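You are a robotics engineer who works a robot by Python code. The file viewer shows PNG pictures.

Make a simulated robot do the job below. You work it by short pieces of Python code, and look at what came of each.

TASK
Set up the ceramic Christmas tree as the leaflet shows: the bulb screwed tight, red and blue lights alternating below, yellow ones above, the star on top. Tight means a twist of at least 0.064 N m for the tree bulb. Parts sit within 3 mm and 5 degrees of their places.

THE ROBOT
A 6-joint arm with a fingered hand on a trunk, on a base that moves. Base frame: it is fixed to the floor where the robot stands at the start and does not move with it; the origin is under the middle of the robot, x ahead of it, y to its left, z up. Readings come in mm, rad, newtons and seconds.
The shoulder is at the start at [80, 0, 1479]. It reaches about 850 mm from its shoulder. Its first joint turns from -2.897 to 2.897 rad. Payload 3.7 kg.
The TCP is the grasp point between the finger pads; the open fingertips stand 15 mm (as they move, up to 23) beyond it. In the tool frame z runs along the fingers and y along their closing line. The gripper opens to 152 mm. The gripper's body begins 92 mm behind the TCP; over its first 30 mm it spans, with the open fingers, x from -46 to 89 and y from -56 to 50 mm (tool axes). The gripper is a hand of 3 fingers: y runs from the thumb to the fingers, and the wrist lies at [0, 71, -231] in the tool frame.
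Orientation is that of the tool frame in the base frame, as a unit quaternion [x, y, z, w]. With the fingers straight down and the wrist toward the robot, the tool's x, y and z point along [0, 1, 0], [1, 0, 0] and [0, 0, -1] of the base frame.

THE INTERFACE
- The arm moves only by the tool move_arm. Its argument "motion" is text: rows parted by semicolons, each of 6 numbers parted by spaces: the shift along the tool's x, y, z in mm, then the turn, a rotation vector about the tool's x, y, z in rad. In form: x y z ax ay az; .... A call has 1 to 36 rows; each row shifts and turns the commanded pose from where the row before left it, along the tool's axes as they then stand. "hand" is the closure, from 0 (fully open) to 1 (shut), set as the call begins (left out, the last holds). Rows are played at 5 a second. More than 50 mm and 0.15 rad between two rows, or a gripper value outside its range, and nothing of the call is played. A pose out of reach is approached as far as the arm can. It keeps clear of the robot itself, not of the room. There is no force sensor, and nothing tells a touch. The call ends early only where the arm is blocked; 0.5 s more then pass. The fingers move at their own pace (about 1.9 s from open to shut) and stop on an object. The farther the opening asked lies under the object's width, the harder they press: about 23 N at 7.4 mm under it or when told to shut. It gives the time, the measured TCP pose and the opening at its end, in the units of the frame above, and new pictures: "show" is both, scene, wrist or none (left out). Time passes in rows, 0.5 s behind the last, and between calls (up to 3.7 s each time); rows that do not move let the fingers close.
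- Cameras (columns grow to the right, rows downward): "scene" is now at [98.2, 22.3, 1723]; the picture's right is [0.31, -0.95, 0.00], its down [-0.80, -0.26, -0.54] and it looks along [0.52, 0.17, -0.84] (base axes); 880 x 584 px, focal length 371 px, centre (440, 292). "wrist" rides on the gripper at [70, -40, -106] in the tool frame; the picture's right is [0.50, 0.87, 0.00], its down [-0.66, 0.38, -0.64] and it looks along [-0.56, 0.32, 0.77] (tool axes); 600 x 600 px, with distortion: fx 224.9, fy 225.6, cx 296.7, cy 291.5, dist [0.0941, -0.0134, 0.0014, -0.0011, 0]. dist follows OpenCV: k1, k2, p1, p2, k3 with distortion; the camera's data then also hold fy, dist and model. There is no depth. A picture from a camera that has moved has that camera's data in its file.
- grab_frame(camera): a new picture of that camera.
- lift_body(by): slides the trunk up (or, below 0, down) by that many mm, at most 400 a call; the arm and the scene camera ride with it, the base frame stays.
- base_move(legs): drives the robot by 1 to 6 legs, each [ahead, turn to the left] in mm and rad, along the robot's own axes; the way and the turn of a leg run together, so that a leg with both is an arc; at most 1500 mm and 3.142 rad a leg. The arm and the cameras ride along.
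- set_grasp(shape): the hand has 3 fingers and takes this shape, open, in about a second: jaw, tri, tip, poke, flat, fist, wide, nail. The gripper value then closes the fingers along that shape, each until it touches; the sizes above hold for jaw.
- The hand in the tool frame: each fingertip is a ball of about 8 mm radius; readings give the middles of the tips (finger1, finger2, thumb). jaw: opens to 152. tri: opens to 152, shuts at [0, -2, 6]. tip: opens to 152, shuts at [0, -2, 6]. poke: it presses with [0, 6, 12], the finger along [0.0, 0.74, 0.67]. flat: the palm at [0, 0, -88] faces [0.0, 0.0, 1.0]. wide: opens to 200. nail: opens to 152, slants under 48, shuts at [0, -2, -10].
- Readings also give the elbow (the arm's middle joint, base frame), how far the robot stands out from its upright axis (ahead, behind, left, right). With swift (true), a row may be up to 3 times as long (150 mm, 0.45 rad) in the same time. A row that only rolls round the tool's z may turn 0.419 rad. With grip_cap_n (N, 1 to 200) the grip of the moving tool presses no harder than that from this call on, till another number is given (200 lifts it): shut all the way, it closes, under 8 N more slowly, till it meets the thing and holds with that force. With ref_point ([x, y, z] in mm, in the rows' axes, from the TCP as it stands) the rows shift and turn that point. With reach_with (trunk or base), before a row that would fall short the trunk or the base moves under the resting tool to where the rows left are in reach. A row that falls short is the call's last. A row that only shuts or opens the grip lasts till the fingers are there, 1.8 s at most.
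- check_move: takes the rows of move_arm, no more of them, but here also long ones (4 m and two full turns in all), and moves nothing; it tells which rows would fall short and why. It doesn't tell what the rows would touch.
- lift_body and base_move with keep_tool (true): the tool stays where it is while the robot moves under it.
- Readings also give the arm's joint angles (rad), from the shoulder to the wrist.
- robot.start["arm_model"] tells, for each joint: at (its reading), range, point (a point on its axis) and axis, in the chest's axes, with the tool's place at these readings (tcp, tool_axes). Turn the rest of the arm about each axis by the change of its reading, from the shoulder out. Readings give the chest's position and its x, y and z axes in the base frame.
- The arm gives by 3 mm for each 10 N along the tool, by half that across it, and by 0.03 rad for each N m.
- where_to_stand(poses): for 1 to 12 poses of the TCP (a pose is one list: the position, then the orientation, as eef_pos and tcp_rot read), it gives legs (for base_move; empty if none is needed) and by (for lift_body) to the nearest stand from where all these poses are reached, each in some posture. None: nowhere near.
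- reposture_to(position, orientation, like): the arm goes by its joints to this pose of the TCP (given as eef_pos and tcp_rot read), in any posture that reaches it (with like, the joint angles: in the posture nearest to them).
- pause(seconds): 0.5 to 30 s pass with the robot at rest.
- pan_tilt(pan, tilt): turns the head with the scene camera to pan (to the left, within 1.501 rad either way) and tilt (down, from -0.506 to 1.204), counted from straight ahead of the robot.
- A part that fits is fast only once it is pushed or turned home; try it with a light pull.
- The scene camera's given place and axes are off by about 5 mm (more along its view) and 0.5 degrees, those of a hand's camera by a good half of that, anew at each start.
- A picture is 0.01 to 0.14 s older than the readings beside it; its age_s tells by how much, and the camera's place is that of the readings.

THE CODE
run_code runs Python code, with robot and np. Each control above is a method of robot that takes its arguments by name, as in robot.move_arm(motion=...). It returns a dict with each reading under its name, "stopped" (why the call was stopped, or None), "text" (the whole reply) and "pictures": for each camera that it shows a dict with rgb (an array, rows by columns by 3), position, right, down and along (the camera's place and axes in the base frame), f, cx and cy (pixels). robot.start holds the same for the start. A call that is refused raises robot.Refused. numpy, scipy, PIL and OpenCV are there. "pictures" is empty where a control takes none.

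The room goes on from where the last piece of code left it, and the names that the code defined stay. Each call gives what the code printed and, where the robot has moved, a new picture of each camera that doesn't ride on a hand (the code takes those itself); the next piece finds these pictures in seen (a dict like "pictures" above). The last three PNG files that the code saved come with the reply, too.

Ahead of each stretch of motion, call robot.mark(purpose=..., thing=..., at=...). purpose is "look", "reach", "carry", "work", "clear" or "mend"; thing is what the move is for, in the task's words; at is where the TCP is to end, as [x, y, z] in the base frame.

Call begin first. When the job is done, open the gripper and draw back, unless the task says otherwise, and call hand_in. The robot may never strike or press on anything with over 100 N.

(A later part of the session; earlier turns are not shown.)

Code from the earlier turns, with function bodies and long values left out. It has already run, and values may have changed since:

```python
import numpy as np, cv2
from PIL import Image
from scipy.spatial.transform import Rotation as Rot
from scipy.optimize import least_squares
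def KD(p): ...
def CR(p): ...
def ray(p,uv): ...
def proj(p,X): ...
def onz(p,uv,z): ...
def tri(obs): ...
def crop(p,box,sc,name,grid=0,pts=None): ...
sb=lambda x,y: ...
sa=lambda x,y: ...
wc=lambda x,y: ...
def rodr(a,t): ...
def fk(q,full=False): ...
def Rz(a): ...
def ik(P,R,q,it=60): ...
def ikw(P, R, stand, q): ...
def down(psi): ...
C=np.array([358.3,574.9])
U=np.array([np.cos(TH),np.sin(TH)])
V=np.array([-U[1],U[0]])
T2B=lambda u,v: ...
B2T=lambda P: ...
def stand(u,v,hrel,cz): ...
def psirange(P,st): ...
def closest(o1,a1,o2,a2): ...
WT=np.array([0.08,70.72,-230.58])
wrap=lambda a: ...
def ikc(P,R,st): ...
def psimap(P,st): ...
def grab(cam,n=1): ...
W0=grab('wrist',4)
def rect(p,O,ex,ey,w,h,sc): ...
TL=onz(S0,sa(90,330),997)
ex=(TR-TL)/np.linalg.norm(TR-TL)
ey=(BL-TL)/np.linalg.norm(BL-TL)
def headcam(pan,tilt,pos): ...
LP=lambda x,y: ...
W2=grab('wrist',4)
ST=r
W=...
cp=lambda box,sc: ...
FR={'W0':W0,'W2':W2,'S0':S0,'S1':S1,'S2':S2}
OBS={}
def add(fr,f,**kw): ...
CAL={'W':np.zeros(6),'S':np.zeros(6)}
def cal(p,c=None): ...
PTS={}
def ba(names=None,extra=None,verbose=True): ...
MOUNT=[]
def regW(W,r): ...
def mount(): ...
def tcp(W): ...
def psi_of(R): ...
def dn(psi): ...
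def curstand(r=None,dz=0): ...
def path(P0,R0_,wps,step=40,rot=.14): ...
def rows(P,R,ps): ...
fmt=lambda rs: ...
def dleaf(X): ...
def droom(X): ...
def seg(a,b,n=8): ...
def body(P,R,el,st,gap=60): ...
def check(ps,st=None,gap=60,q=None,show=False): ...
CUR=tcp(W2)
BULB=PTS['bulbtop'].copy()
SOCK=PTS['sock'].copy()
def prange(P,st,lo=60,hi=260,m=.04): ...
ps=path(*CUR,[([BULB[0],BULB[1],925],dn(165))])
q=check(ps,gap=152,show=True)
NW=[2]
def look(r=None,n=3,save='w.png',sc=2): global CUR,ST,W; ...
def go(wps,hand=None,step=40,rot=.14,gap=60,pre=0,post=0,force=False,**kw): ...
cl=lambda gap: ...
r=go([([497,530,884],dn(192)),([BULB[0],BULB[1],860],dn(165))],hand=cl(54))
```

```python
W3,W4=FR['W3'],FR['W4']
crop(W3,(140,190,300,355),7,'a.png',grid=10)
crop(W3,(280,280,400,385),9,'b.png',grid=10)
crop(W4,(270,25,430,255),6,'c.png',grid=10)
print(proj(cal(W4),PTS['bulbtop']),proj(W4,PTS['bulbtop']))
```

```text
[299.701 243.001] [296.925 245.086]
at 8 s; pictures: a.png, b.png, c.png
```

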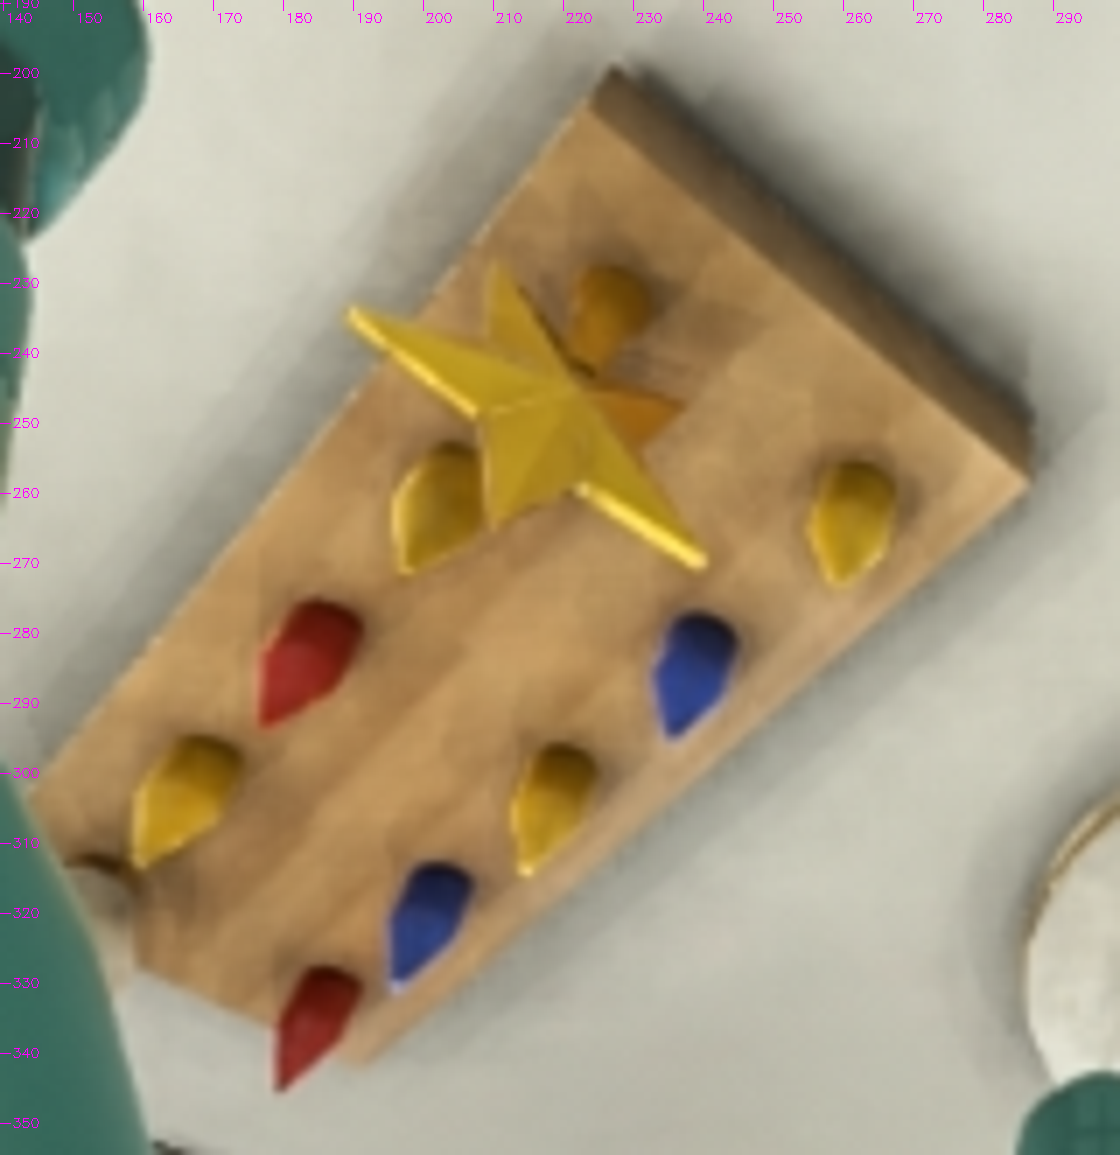

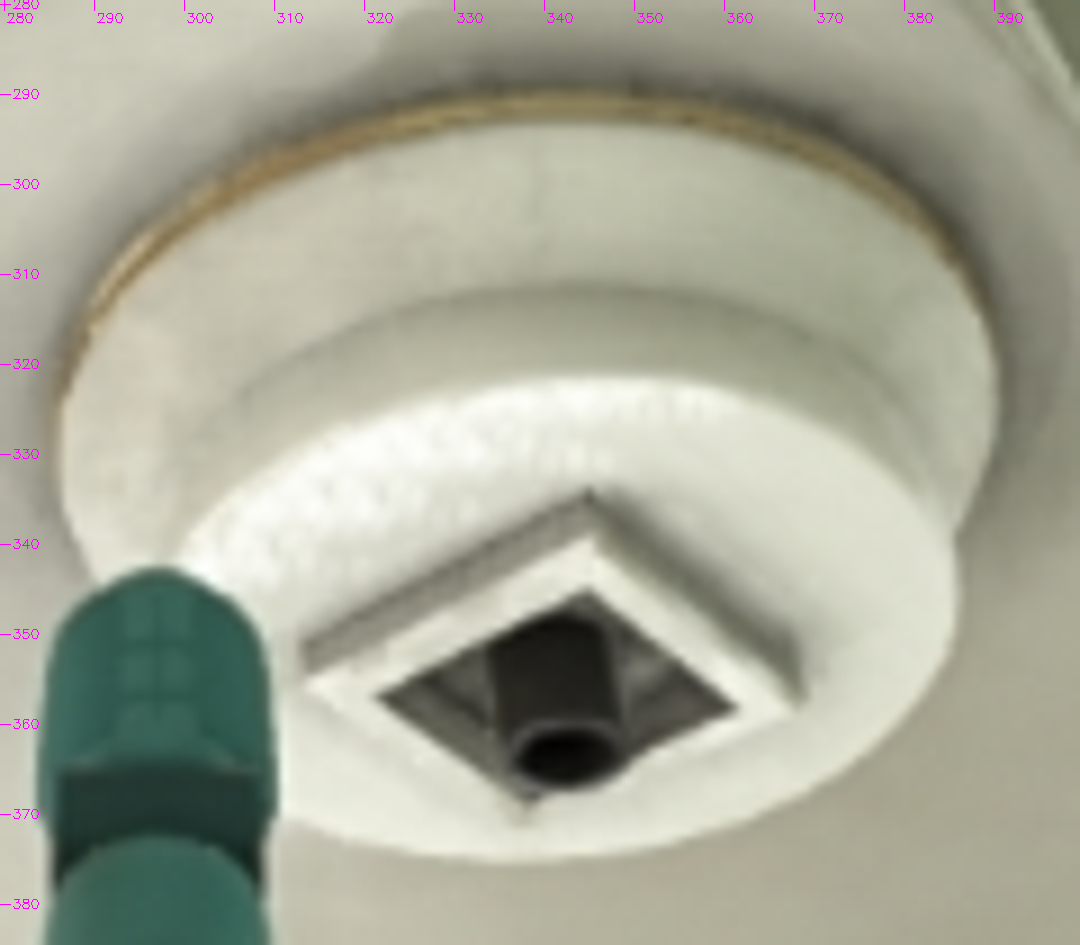

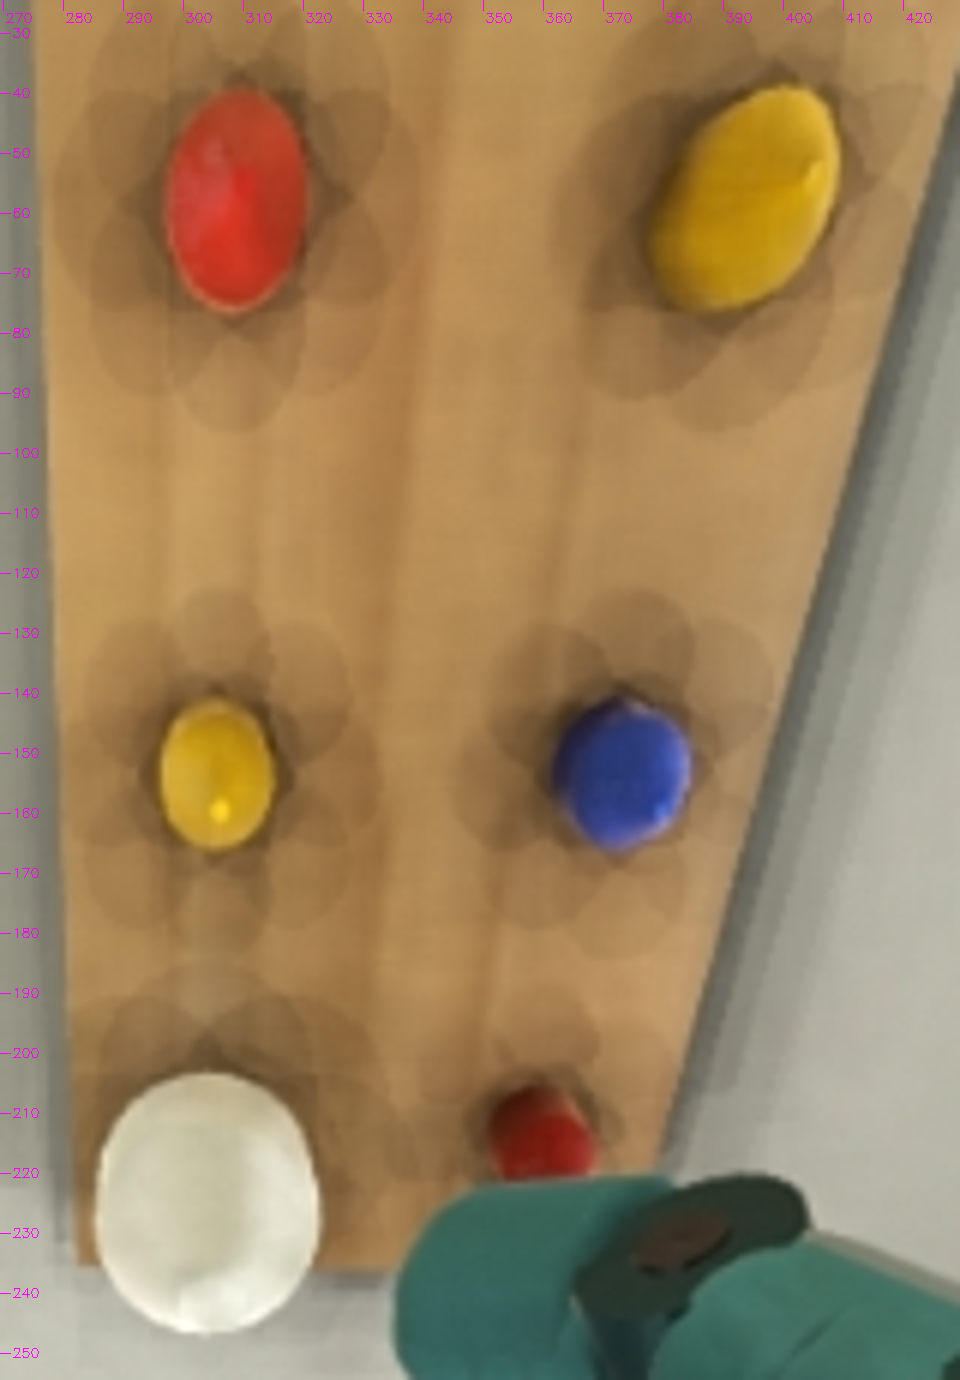

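```python
add('W3',cp((140,190),7),tNL=(588,105),tNLb=(612,64),tFL=(1032,486),tFR=(363,1068),N2=(140,865),N3=(263,726),N4=(405,572),F1=(279,1089),F2=(397,989),F3=(526,873),F4=(673,737),F5=(840,583),sL=(347,309),sR=(708,566),sT=(494,528))
add('W3',cp((280,280),9),qNL=(588,589),qNR=(374,697),qFL=(740,707),sock=(566,755))
add('W4',cp((270,25),6),N3=(242,182),F3=(815,172),N2=(219,810),F2=(662,814),bulbtop=(207,1302),tNR=(79,1267))
ba()
a=np.array(Image.fromarray(W4['rgb']).crop((180,200,420,360)).resize((1440,960),Image.BICUBIC)).copy()
P,R=tcp(W4)
def sphere_outline(c,X,rad,n=40):
    d=X-c['position'];D=np.linalg.norm(d);d/=D;a=np.cross(d,[0,0,1.]);a/=np.linalg.norm(a);b=np.cross(d,a);t=np.linspace(0,2*np.pi,n)
    return proj(c,X-d*rad**2/D+rad*np.sqrt(1-rad**2/D**2)*(np.cos(t)[:,None]*a+np.sin(t)[:,None]*b))
pts=np.vstack([sphere_outline(cal(W4),P+R@t,8) for t in W4['tips']])
crop(W4,(180,200,420,360),6,'a.png',grid=10,pts=pts)
```

```text
W [1.576 3.569 2.378] [-0.132 -1.256 -6.57 ] sd [1.126 2.007 2.303] [2.369 1.445 1.285]
S [ 3.376 -1.522  2.4  ] [ -2.066  -2.645 -10.893]
{'W2': 0.21, 'W0': 0.2, 'W3': 0.17, 'S1': 0.44, 'W4': 0.16, 'S2': 0.13}
big [('S1', 'tNR', [-1.4, 0.6])]
tNL [459.5 520.9 759.1] [0.9 0.7 3.1]
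tNLb [459.  520.5 741.4] [0.9 0.7 3.1]
tFL [546.7 543.2 758.8] [1.3 0.8 3.1]
tNR [517.8 297.9 760.2] [1.  1.  3.1]
tFR [604.5 319.4 758.2] [1.3 1.5 3.3]
N2 [519.1 369.7 787.9] [1.  0.7 3. ]
N3 [507.5 414.3 787.3] [0.9 0.6 3. ]
N4 [496.  458.  787.1] [1.5 2.9 4.9]
F1 [578.9 337.3 787.3] [1.2 1.2 3.1]
F2 [567.9 381.7 787.1] [1.  0.8 3. ]
F3 [555.8 427.1 788.4] [1.  0.6 3. ]
F4 [544.2 472.  787.6] [2.3 2.9 5.1]
F5 [536.4 512.3 779.2] [2.4 2.4 5.6]
bulbtop [530.3 324.9 815.2] [1. 1. 3.]
sL [457.8 495.  801.3] [1.  2.3 4.7]
sR [511.4 510.3 803.8] [1.8 2.2 4.9]
sT [485.5 501.3 821.3] [1.3 2.1 4.3]
qNL [691.6 552.  796.2] [1.7 1.  3.2]
qNR [699.8 509.7 797.4] [1.6 1.1 3.2]
qFL [732.8 562.  797.4] [1.8 1.1 3.3]
qFR [742.3 519.5 797.6] [1.8 1.1 3.4]
sock [715.9 535.9 807.6] [1.7 1.1 3.2]
at 8 s; pictures: a.png
```

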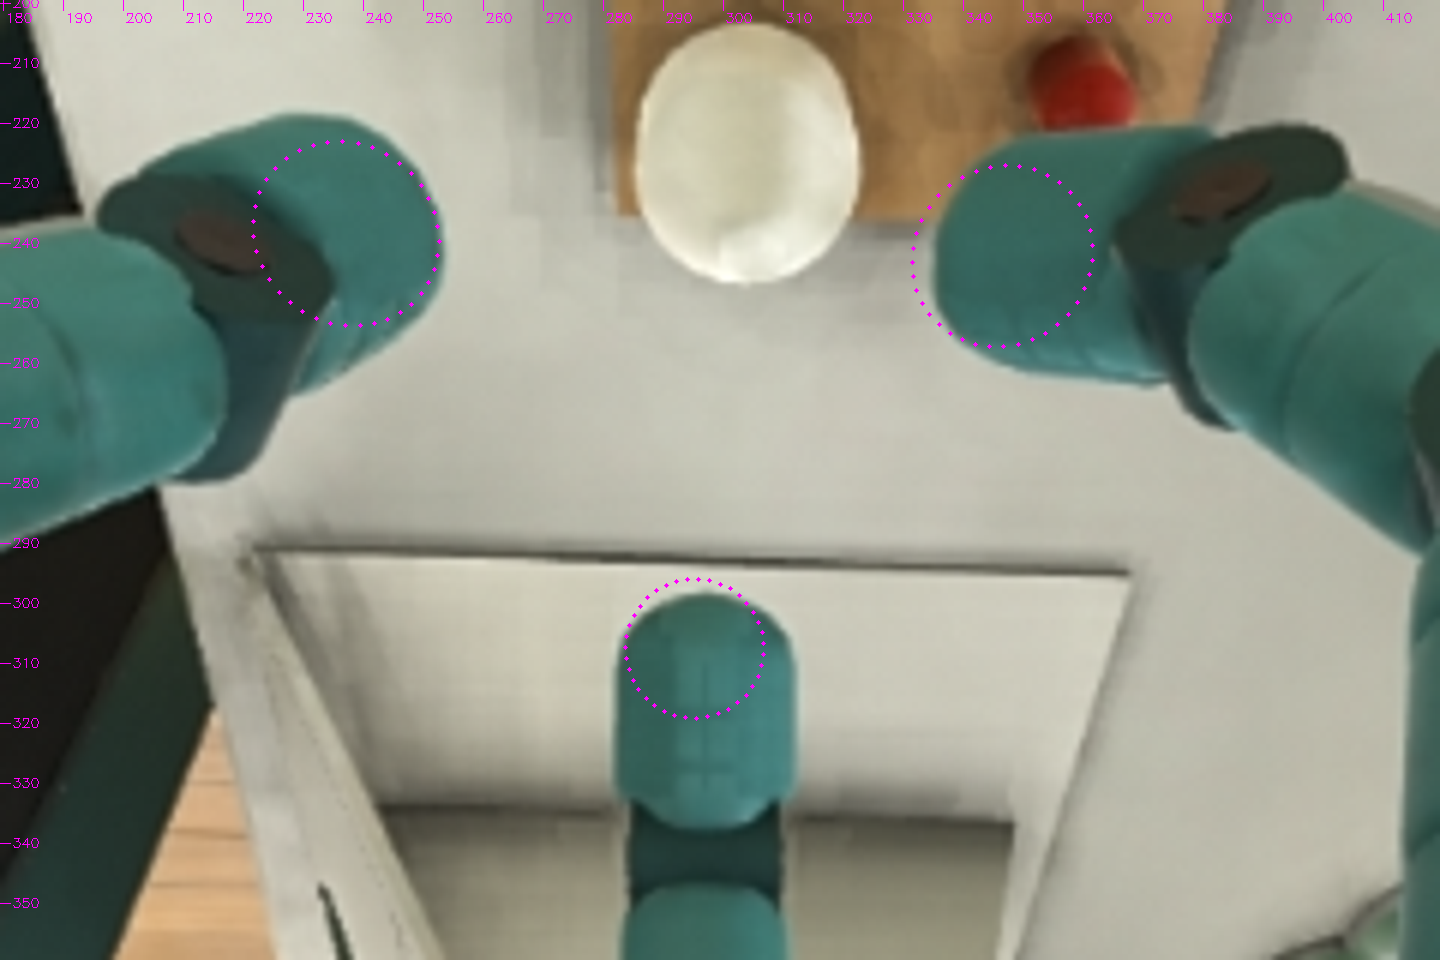

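```python
HC=[(W2,np.array([-72.7,42,6]),297.1),(W4,np.array([-29,16.75,6]),297.0),(W2,np.array([18,-10.4,-85]),297.25)]
def extra(c,X):
    o=[]
    for Wf,t,u in HC:
        P,R=tcp(Wf);o.append((proj(cal(Wf,c),P+R@t)[0]-u)/.25)
    return np.array(o)
ba(extra=extra)
def hull(c,pix,axy,zs):
    out=[]
    for z in zs:
        X=np.array([onz(c,uv,z)[:2] for uv in pix]);ok=cv2.pointPolygonTest(X.astype(np.float32),(float(axy[0]),float(axy[1])),True);out.append(ok)
    return np.array(out)
f=cp((145,170),8);b2=[f(*v) for v in[(215,905),(170,912),(130,942),(95,980),(83,1020),(86,1070),(97,1105),(125,1122),(165,1112),(215,1090),(255,1055),(280,1010),(284,975),(268,935),(245,915)]]
f=cp((365,125),6);b0=[f(*v) for v in[(215,960),(185,972),(165,1000),(162,1030),(175,1065),(210,1100),(255,1120),(280,1121),(293,1100),(300,1050),(293,1015),(265,982),(240,965)]]
f=cp((270,25),6);b4=[f(*v) for v in[(207,1072),(160,1082),(120,1115),(99,1170),(96,1220),(108,1270),(145,1315),(205,1334),(265,1315),(305,1270),(320,1215),(313,1160),(285,1105),(250,1080)]]
zs=np.arange(764,820,4);print(zs)
for Wf,b in((W0,b0),(W2,b2),(W4,b4)): print(hull(cal(Wf),b,PTS['bulbtop'],zs).round(1))
print([ (z,np.mean([onz(cal(W4),uv,z)[:2] for uv in (b4[4],b4[10])],0)) for z in(790,795,800)])
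```

```text
W [-0.281  4.137  2.556] [ 2.73  -0.634 -4.561] sd [0.091 2.037 2.361] [1.772 0.934 0.685]
S [ 3.02  -1.13   2.113] [-2.769 -1.979 -8.246]
{'W2': 0.22, 'W0': 0.26, 'W3': 0.18, 'S1': 0.43, 'W4': 0.15, 'S2': 0.11}
big [('S1', 'tNR', [-1.4, 0.5])]
tNL [458.3 520.2 759.8] [0.5 0.5 3.1]
tNLb [457.8 519.8 742.2] [0.5 0.5 3.1]
tFL [545.2 542.4 759.8] [0.8 0.6 3.1]
tNR [516.3 297.4 759.9] [0.4 0.8 3.2]
tFR [602.9 318.6 757.6] [0.9 1.4 3.4]
N2 [517.7 369.1 787.9] [0.3 0.6 3.1]
N3 [506.  413.8 787.7] [0.3 0.5 3.1]
N4 [494.7 457.6 787.7] [1.2 2.9 4.9]
F1 [577.5 336.6 787. ] [0.8 1.1 3.2]
F2 [566.4 381.2 787.2] [0.5 0.6 3.1]
F3 [554.3 426.6 788.8] [0.4 0.5 3.1]
F4 [542.6 471.4 788.2] [2.1 2.8 5.2]
F5 [534.8 511.7 780.2] [2.2 2.3 5.7]
bulbtop [528.8 324.2 814.9] [0.4 0.8 3.1]
sL [456.6 494.5 802.3] [0.6 2.2 4.7]
sR [510.  509.7 804.6] [1.5 2.1 4.9]
sT [484.2 500.6 822.1] [1.  2.1 4.4]
qNL [690.2 550.7 796.1] [1.4 0.7 3.3]
qNR [698.4 508.4 797.3] [1.3 0.8 3.3]
qFL [731.4 560.6 797.3] [1.5 0.7 3.4]
qFR [741.  518.1 797.2] [1.6 0.9 3.5]
sock [714.5 534.6 807.4] [1.4 0.7 3.3]
[764 768 772 776 780 784 788 792 796 800 804 808 812 816]
[ 6.   9.2 12.2 13.7 14.3 14.8 15.2 14.4 13.4 11.9 10.   8.1  6.2  3.1]
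[ 5.8  9.1 11.6 13.5 14.6 14.7 14.9 14.6 13.7 12.4 10.4  8.5  5.8  1.9]
[ 9.4 10.8 12.1 13.5 14.2 14.6 14.6 14.3 13.6 12.   9.9  7.9  5.8  3.7]
[(790, array([529.617, 323.808])), (795, array([528.875, 325.929])), (800, array([528.132, 328.051]))]
at 8 s; pictures: none, as the robot has not moved
```

```python
BULB=np.array([529.0,324.2]);R=dn(165)
g=np.r_[BULB,793]-R@np.array([0,-1,0.])
robot.mark(purpose='reach',thing='tree bulb',at=g.tolist())
r=go([(g+[0,0,35],R),(g,R,18)],hand=cl(48));look(r,save='a.png')
```

```text
n 3 margin 0.17 leaflet 18 room 312 maxstep 0.13 q end [-0.47 -0.31  0.    1.82  0.66 -1.73  1.28]
W5 tcp [531.3 324.4 793.7] read [531.1, 323.3, 792.6] psi 165.2 tilt 0.21 gap 46.4 tips [[27.8, 15.5, 6.1], [-27.6, 15.7, 6.5], [-0.2, -32.4, 5.6]] t 9.1 stopped None
at 9 s; pictures: scene, a.png
```

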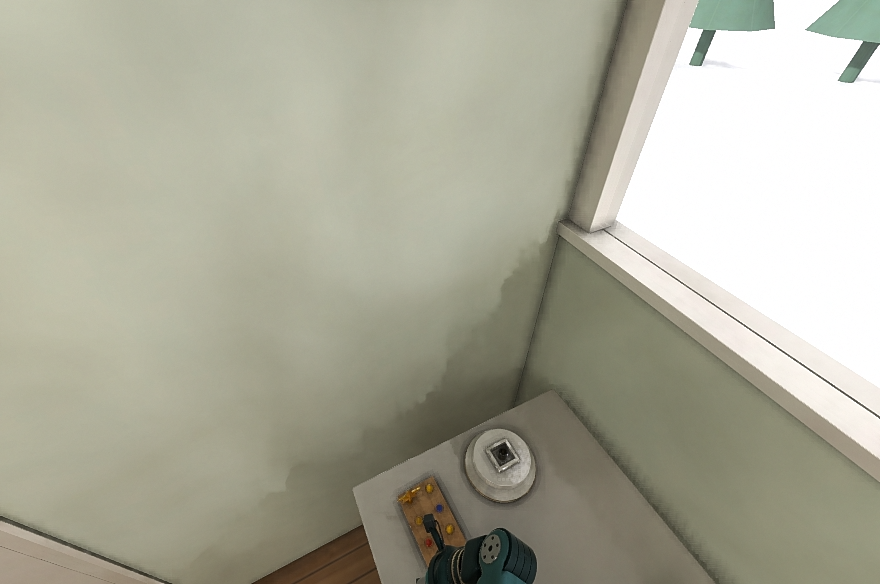

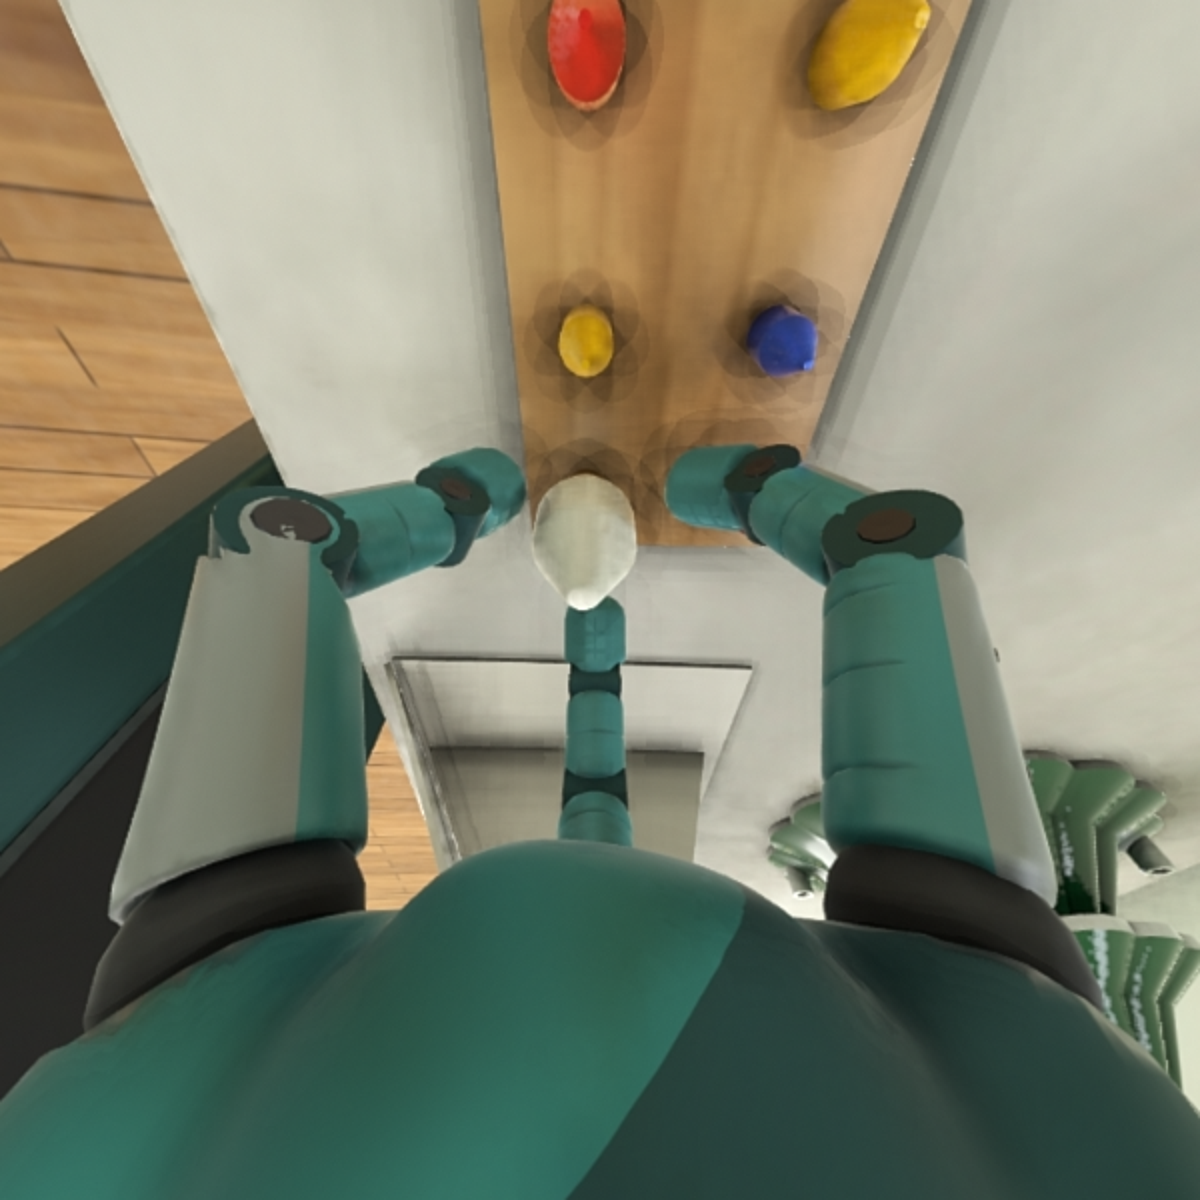

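```python
W5=W
crop(W5,(250,140,430,320),7,'a.png',grid=10)
crop(W5,(260,0,480,70),6,'b.png',grid=10)
print({k:proj(cal(W5),PTS[k]).round(1) for k in('bulbtop','N2','F2','N3','F3','tNR')})
```

```text
{'bulbtop': array([292.3, 295.9]), 'N2': array([294.5, 180.7]), 'F2': array([404.6, 181.8]), 'N3': array([295.1,   9.6]), 'F3': array([462.9,   5.8]), 'tNR': array([268.7, 270.2])}
at 9 s; pictures: a.png, b.png
```

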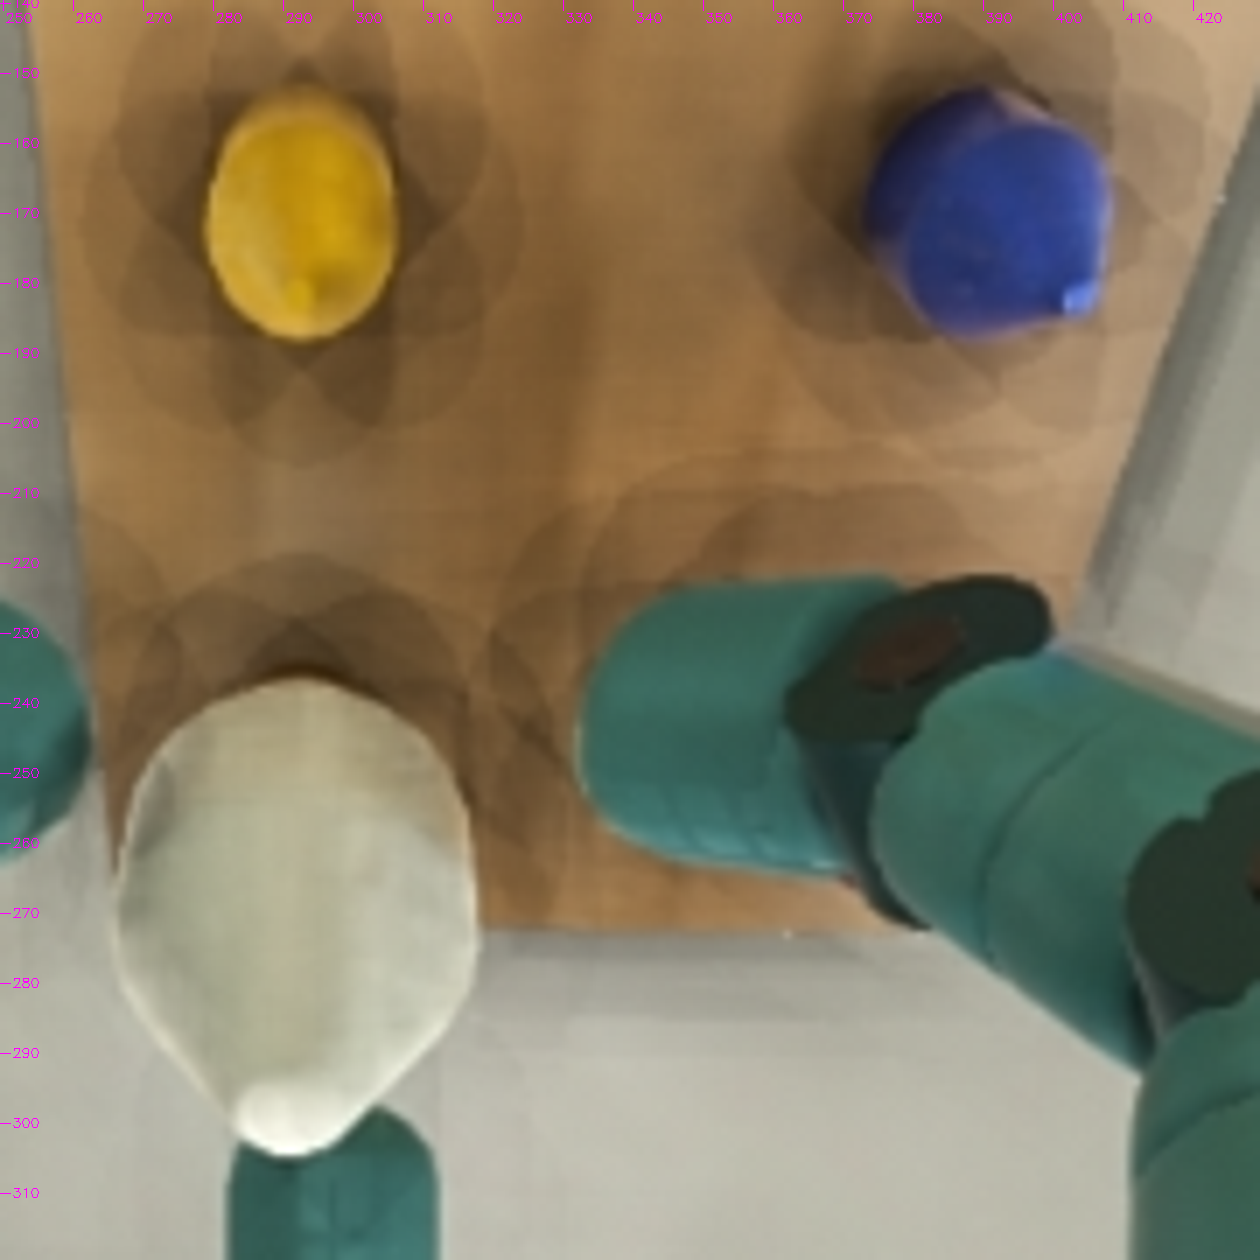

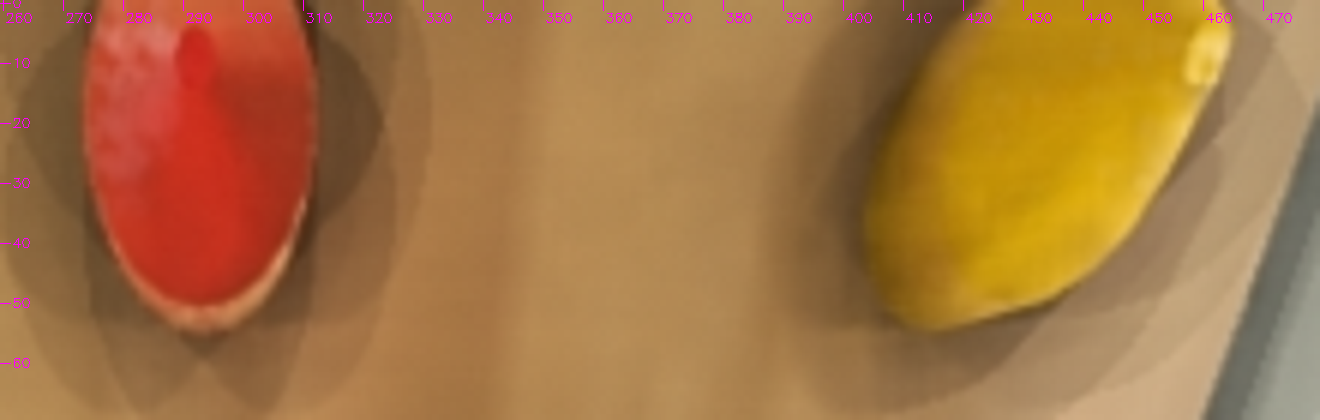

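```python
add('W5',cp((250,140),7),N2=(300,296),F2=(1078,299),bulbtop=(288,1118))
add('W5',cp((260,0),6),N3=(196,56),F3=(1205,58))
DF={}
def calf(f,c=None,d=None):
    p=FR[f] if isinstance(f,str) else f
    nm=f if isinstance(f,str) else p.get('name')
    q=cal(p,c);d=DF.get(nm,np.zeros(6)) if d is None else d
    q['position']=q['position']+d[:3];R2=Rot.from_rotvec(d[3:]).as_matrix()@CR(q);q['right'],q['down'],q['along']=R2.T;return q
def tcpf(f):
    p=FR[f];P,R=tcp(p);d=DF.get(f,np.zeros(6));Q=Rot.from_rotvec(d[3:]).as_matrix();o=cal(p)['position']
    return o+d[:3]+Q@(P-o),Q@R
W0['name']='W0';W2['name']='W2'
SP,SR=.6,.0015
def ba(names=None,verbose=True,more=None):
    names=[k for k in (names or OBS) if len(OBS[k])>1]
    X0=np.array([PTS[k] if k in PTS else tri([(calf(f),uv) for f,uv in OBS[k].items()])[0] for k in names])
    byf={}
    for i,k in enumerate(names):
        for f,uv in OBS[k].items(): byf.setdefault(f,[]).append((i,uv))
    fs=list(byf);n0=12+6*len(fs)
    pre={f:(np.array(FR[f]['position']),CR(FR[f]),*KD(FR[f]),[i for i,_ in l],np.array([uv for _,uv in l])) for f,l in byf.items()}
    hc=[(tcp(Wf),np.array(Wf['position']),CR(Wf),*KD(Wf),t,u) for Wf,t,u in HC]
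    def pj(Xc,K,D):
        x=Xc[:,0]/Xc[:,2];y=Xc[:,1]/Xc[:,2];r2=x*x+y*y;k=1+D[0]*r2+D[1]*r2*r2
        return np.c_[K[0,0]*(x*k+2*D[2]*x*y+D[3]*(r2+2*x*x))+K[0,2],K[1,1]*(y*k+D[2]*(r2+2*y*y)+2*D[3]*x*y)+K[1,2]]
    def res(x,det=False):
        X=x[n0:].reshape(-1,3);out=[x[:3]/2.5,x[3:6]/.005,x[6:9]/5,x[9:12]/.009];d={}
        Rm={'W':cv2.Rodrigues(x[3:6])[0],'S':cv2.Rodrigues(x[9:12])[0]}
        for j,f in enumerate(fs):
            o,R,K,D,ii,uv=pre[f];c=x[:3] if f[0]=='W' else x[6:9];df=x[12+6*j:18+6*j]
            e=pj((X[ii]-(o+R@c+df[:3]))@(cv2.Rodrigues(df[3:])[0]@R@Rm[f[0]]),K,D)-uv
            out+=[e.ravel()/.4,df[:3]/SP,df[3:]/SR]
            if det:d[f]={names[i]:np.round(ee,1).tolist() for i,ee in zip(ii,e)}
        for (P,Rt),o,R,K,D,t,u in hc: out.append((pj(((P+Rt@t-o-R@x[:3])@R@Rm['W'])[None],K,D)[0,:1]-u)/.25)
        if more: out.append(more(dict(zip(names,X))))
        return d if det else np.concatenate(out)
    x0=np.r_[CAL['W'],CAL['S'],np.ravel([DF.get(f,np.zeros(6)) for f in fs]),X0.ravel()]
    s=least_squares(res,x0,x_scale=np.r_[([1]*3+[.003]*3)*(2+len(fs)),[1]*X0.size],loss='soft_l1',f_scale=2,max_nfev=25)
    CAL['W']=s.x[:6];CAL['S']=s.x[6:12];sd=np.sqrt(np.diag(np.linalg.inv(s.jac.T@s.jac)))
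    for j,f in enumerate(fs): DF[f]=s.x[12+6*j:18+6*j]
    for k,X in zip(names,s.x[n0:].reshape(-1,3)): PTS[k]=X
    print('W',CAL['W'][:3],CAL['W'][3:]*1e3,'sd',sd[:3],sd[3:6]*1e3);print('S',CAL['S'][:3],CAL['S'][3:]*1e3)
    d=res(s.x,True)
    print({f:(round(float(np.sqrt(np.mean(np.square(list(v.values()))))),2),DF[f][:3].round(1).tolist()) for f,v in list(d.items())})
    print('big',[(f,k,e) for f,v in d.items() for k,e in v.items() if max(map(abs,e))>1.2])
    if verbose:
        for i,k in enumerate(names):
            if verbose is True or k in verbose: print(k,PTS[k].round(1),sd[n0+3*i:n0+3+3*i].round(1))
def flat(X):
    g=[k for k in('N2','N3','N4','F1','F2','F3','F4','F5') if k in X];z=np.array([X[k][2] for k in g])
    g2=np.array([X[k][2] for k in('tNL','tFL','tNR','tFR')]);g3=np.array([X[k][2] for k in('qNL','qFL','qNR','qFR')])
    return np.r_[(z-z.mean())/.3,(g2-g2.mean())/.3,(g3-g3.mean())/.3]
ba(more=flat)
P,R=tcpf('W5');print(P,R.T@(PTS['bulbtop']-P))
```

```text
W [-0.292  2.337  1.792] [-1.887 -1.108 -2.898] sd [0.121 1.965 2.204] [2.356 1.144 2.257]
S [ 1.888 -1.631  2.124] [-1.805 -1.558 -4.161]
{'W2': (0.2, [-0.1, 0.1, 0.1]), 'W0': (0.22, [0.3, 0.4, 0.0]), 'W3': (0.17, [0.1, -0.1, 0.4]), 'S1': (0.41, [-0.0, 0.0, -0.0]), 'W4': (0.32, [-0.5, -0.3, -0.1]), 'W5': (0.24, [0.1, -0.2, -0.4]), 'S2': (0.13, [0.1, 0.0, 0.0])}
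big []
tNL [457.7 521.  761. ] [0.9 0.9 2.9]
tNLb [457.3 520.5 743.4] [0.9 0.9 3. ]
tFL [544.4 542.9 761.1] [1.1 1.  2.9]
tNR [515.2 298.6 761.2] [0.8 1.3 2.9]
tFR [600.7 321.1 761. ] [1.1 1.5 2.9]
N2 [516.6 370.1 789.1] [0.7 1.1 2.8]
N3 [505.2 414.5 788.9] [0.7 1.  2.8]
N4 [493.7 458.5 789. ] [0.9 1.1 2.8]
F1 [576. 338. 789.] [1.  1.3 2.8]
F2 [564.8 382.3 789. ] [0.8 1.1 2.8]
F3 [553.4 426.8 789. ] [0.8 1.  2.8]
F4 [541.8 471.8 789. ] [1.  1.1 2.8]
F5 [530.4 515.9 789. ] [1.  1.  2.8]
bulbtop [527.6 325.9 817.2] [0.7 1.2 2.9]
sL [455.9 494.8 802.4] [1.  2.5 4.8]
sR [509.1 510.3 805.6] [1.8 2.4 4.9]
sT [483.3 501.2 822.6] [1.3 2.3 4.3]
qNL [687.3 551.4 799.5] [1.9 1.2 3.1]
qNR [696.2 509.2 799.6] [1.9 1.3 3.1]
qFL [729.3 561.1 799.6] [2.1 1.3 3.1]
qFR [738.7 518.6 799.6] [2.1 1.4 3.1]
sock [712.2 535.2 809.9] [2.1 1.3 3.1]
[531.478 324.226 793.308] [  0.512  -4.176 -23.889]
at 9 s; pictures: none, as the robot has not moved
```

```python
r=robot.move_arm(motion='-1.0 -3.0 0 0 0 0')
r=robot.move_arm(motion='0 0 0 0 0 0; 0 0 0 0 0 0; 0 0 0 0 0 0',hand=1.0,grip_cap_n=10);look(r,save=None);print(r['text'])
crop(W,(180,180,420,360),5,'a.png',grid=10)
```

```text
W6 tcp [527.7 322.3 793.1] read [527.5, 322.2, 792.9] psi 165.1 tilt 0.15 gap 25.0 tips [[18.1, 10.7, 7.0], [-16.4, 9.1, 5.8], [0.5, -21.7, 6.6]] t 11.4 stopped None
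time: 11.4
eef_pos: [527.5, 322.2, 792.9]
tcp_rot: [0.793, 0.61, -0.002, 0.001]
finger_gap: 25.0
shape: jaw
fingertips: [[18.1, 10.7, 7.0], [-16.4, 9.1, 5.8], [0.5, -21.7, 6.6]]
joint angles: [-0.473, -0.311, 0.0, 1.822, 0.663, -1.735, 1.278]
elbow: [452.2, 88.1, 1077.3]
joints allow a turn about the tool's z of: [0.349, -0.524]
trunk travel left (down, up): [-770.0, 70.0]
robot x, y, heading: [420.7, 109.0, 0.508]
stands out: [306.0, 268.0, 304.0, 304.0]
chest position: [422.2, 108.9, 1410.1]
chest axes: [[0.8736, 0.4867, 0.0], [-0.4867, 0.8736, -0.0001], [0.0, 0.0, 1.0]]
head pan, tilt: [0.799, 0.752]
at 11 s; pictures: scene, a.png
```

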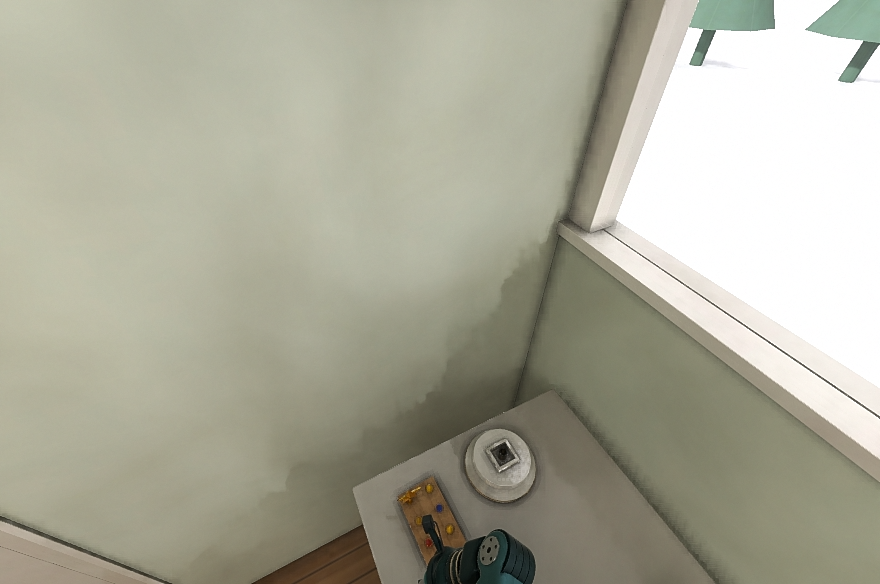

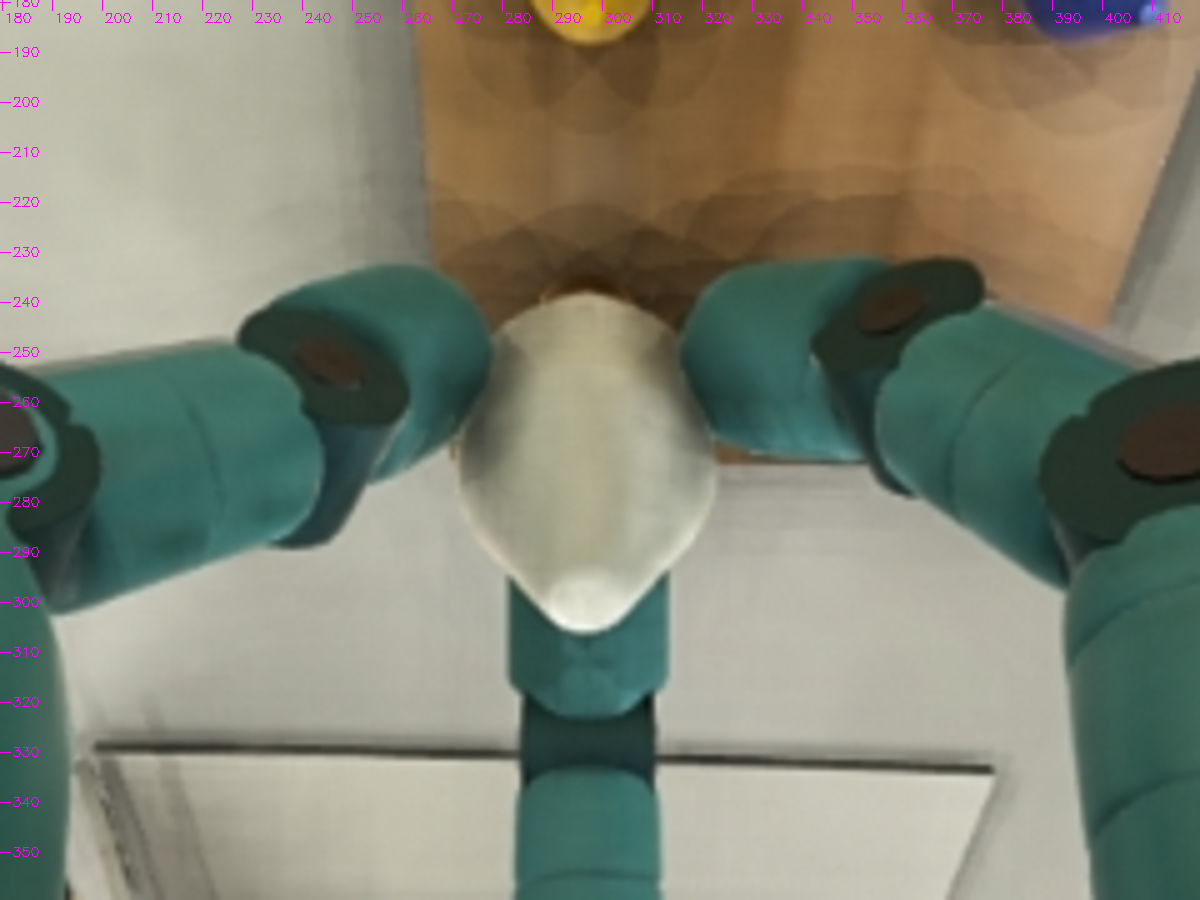

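```python
CMD=[np.array([527.4,323.1,793.1]),dn(165)];RES=[]
def send(ps,hand=None,pre=0,post=0,force=False,gap=60,chk=True,**kw):
    if chk and ps: check(ps,gap=gap)
    rs=[np.zeros(6)]*pre+rows(*CMD,ps)+[np.zeros(6)]*post
    if not force and ps:
        t=robot.check_move(motion=fmt(rs[:36]))['text']
        if 'would fall short' in t: print(t);raise RuntimeError('short')
    if hand is not None: kw['hand']=float(hand)
    for i in range(0,len(rs),36):
        r=robot.move_arm(motion=fmt(rs[i:i+36]),**kw)
        if r['stopped'] or 'short' in r['text']: print('!!!',r['text']);break
    if ps: CMD[0],CMD[1]=ps[-1][0].copy(),ps[-1][1].copy()
    global ST;ST=r
    return r
def go(wps,step=40,rot=.14,**kw): return send(path(*CMD,wps,step,rot),**kw)
def grip(h,n=3,**kw): return send([],hand=h,pre=n,**kw)
_look=look
def look(r=None,n=3,save='w.png',sc=2):
    W=_look(r,n,save,sc);W['cmd']=(CMD[0].copy(),CMD[1].copy())
    Rr=Rot.from_quat(ST['tcp_rot']).as_matrix()
    print('  cmd',CMD[0].round(1),'psi %.1f'%psi_of(CMD[1]),'cam-cmd',(CUR[0]-CMD[0]).round(1),(Rot.from_matrix(CUR[1]@CMD[1].T).as_rotvec()*1e3).round(1),'read-cmd',(np.array(ST['eef_pos'])-CMD[0]).round(1),(Rot.from_matrix(Rr@CMD[1].T).as_rotvec()*1e3).round(1))
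    return W
W6=W
SOCK=PTS['sock'].copy();BT=np.array([1.4,-1.2,0]);R=dn(180)
h=np.r_[SOCK[:2],872]-R@BT
robot.mark(purpose='carry',thing='tree bulb',at=h.tolist())
P=CMD[0]
r=go([(P+[0,0,24],CMD[1],12),(P+[0,0,55],CMD[1],31),(P+[20,25,79],dn(166)),(h,R)]);look(r,save='b.png')
crop(W,(230,170,370,320),8,'a.png',grid=10)
```

```text
n 12 margin -0.06 leaflet 24 room 125 maxstep 0.27 q end [-0.41  0.61  0.    0.91  0.58 -1.93  1.02]
would fall short: row 6, 7, 8, 9, 10, 11, 12 (row 6: joint 5 at its end (1 is at the shoulder); short by 21.0 mm and 0.017 rad; another posture of the arm reaches the last pose; with reach_with the robot looks for a place from which the rows are in reach)
fingertips at the last pose, as now bent (base frame): [[725.0, 551.0, 865.0], [723.0, 517.0, 866.0], [692.0, 533.0, 866.0]]
Traceback (most recent call last):
  File "code26", line 29, in <module>
    r=go([(P+[0,0,24],CMD[1],12),(P+[0,0,55],CMD[1],31),(P+[20,25,79],dn(166)),(h,R)]);look(r,save='b.png')
  File "code26", line 16, in go
    def go(wps,step=40,rot=.14,**kw): return send(path(*CMD,wps,step,rot),**kw)
                                             ~~~~^^^^^^^^^^^^^^^^^^^^^^^^^^^^^^
  File "code26", line 8, in send
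    if 'would fall short' in t: print(t);raise RuntimeError('short')
                                         ^^^^^^^^^^^^^^^^^^^^^^^^^^^
RuntimeError: short
at 11 s; pictures: scene
```

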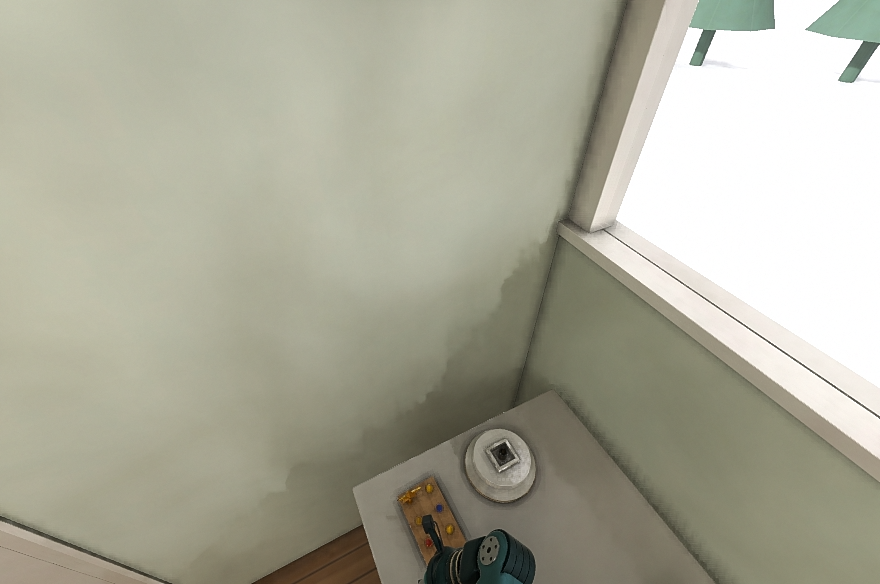

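```python
R=dn(176);h=np.r_[SOCK[:2],872]-R@BT
P=CMD[0]
wps=[(P+[0,0,24],CMD[1],12),(P+[0,0,55],dn(162),31),(P+[25,30,75],dn(156)),([650,465,872],dn(160)),(h,R)]
check(path(*CMD,wps),show=True)
robot.mark(purpose='carry',thing='tree bulb',at=h.tolist())
r=go(wps);look(r,save='b.png')
crop(W,(230,170,370,320),8,'a.png',grid=10)
```

```text
[527. 323. 805.] 165 [-0.48 -0.32  0.    1.87  0.67 -1.76  1.31] 0.24 [ 452.   87. 1075.] 24
[527. 323. 817.] 165 [-0.48 -0.32  0.    1.92  0.68 -1.8   1.34] 0.21 [ 451.   86. 1075.] 31
[527. 323. 848.] 162 [-0.47 -0.34  0.    2.05  0.7  -1.86  1.45] 0.15 [ 448.   82. 1076.] 50
[540. 338. 858.] 159 [-0.46 -0.29  0.    2.05  0.71 -1.87  1.51] 0.14 [ 456.   96. 1073.] 53
[552. 353. 868.] 156 [-0.45 -0.24  0.    2.05  0.72 -1.88  1.58] 0.13 [ 465.  110. 1070.] 58
[577. 381. 869.] 157 [-0.43 -0.12  0.    1.95  0.73 -1.91  1.57] 0.09 [ 488.  142. 1067.] 52
[601. 409. 870.] 158 [-0.42 -0.01  0.    1.84  0.73 -1.93  1.54] 0.08 [ 510.  172. 1068.] 49
[626. 437. 871.] 159 [-0.42  0.1   0.    1.71  0.72 -1.93  1.51] 0.07 [ 533.  202. 1074.] 45
[650. 465. 872.] 160 [-0.41  0.21  0.    1.56  0.71 -1.92  1.47] 0.08 [ 556.  232. 1084.] 36
[671. 488. 872.] 165 [-0.41  0.33  0.    1.4   0.69 -1.94  1.36] 0.07 [ 579.  261. 1098.] 45
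[692. 511. 872.] 171 [-0.41  0.45  0.    1.2   0.65 -1.94  1.23] 0.07 [ 601.  290. 1118.] 71
[713. 534. 872.] 176 [-0.41  0.59  0.    0.95  0.6  -1.91  1.08] 0.1 [ 626.  322. 1146.] 113
n 12 margin 0.07 leaflet 24 room 126 maxstep 0.25 q end [-0.41  0.59  0.    0.95  0.6  -1.91  1.08]
n 12 margin 0.07 leaflet 24 room 126 maxstep 0.25 q end [-0.41  0.59  0.    0.95  0.6  -1.91  1.08]
W7 tcp [712.8 533.7 871.4] read [713.9, 534.1, 872.5] psi 175.8 tilt 0.06 gap 24.6 tips [[18.1, 11.7, 6.4], [-16.4, 9.1, 5.8], [0.5, -21.7, 6.6]] t 14.4 stopped None
  cmd [713.3 533.7 872. ] psi 176.0 cam-cmd [-0.5  0.  -0.6] [-0.7  0.8 -3.4] read-cmd [0.6 0.4 0.5] [ 0.   0.  -5.2]
at 14 s; pictures: scene, b.png, a.png
```

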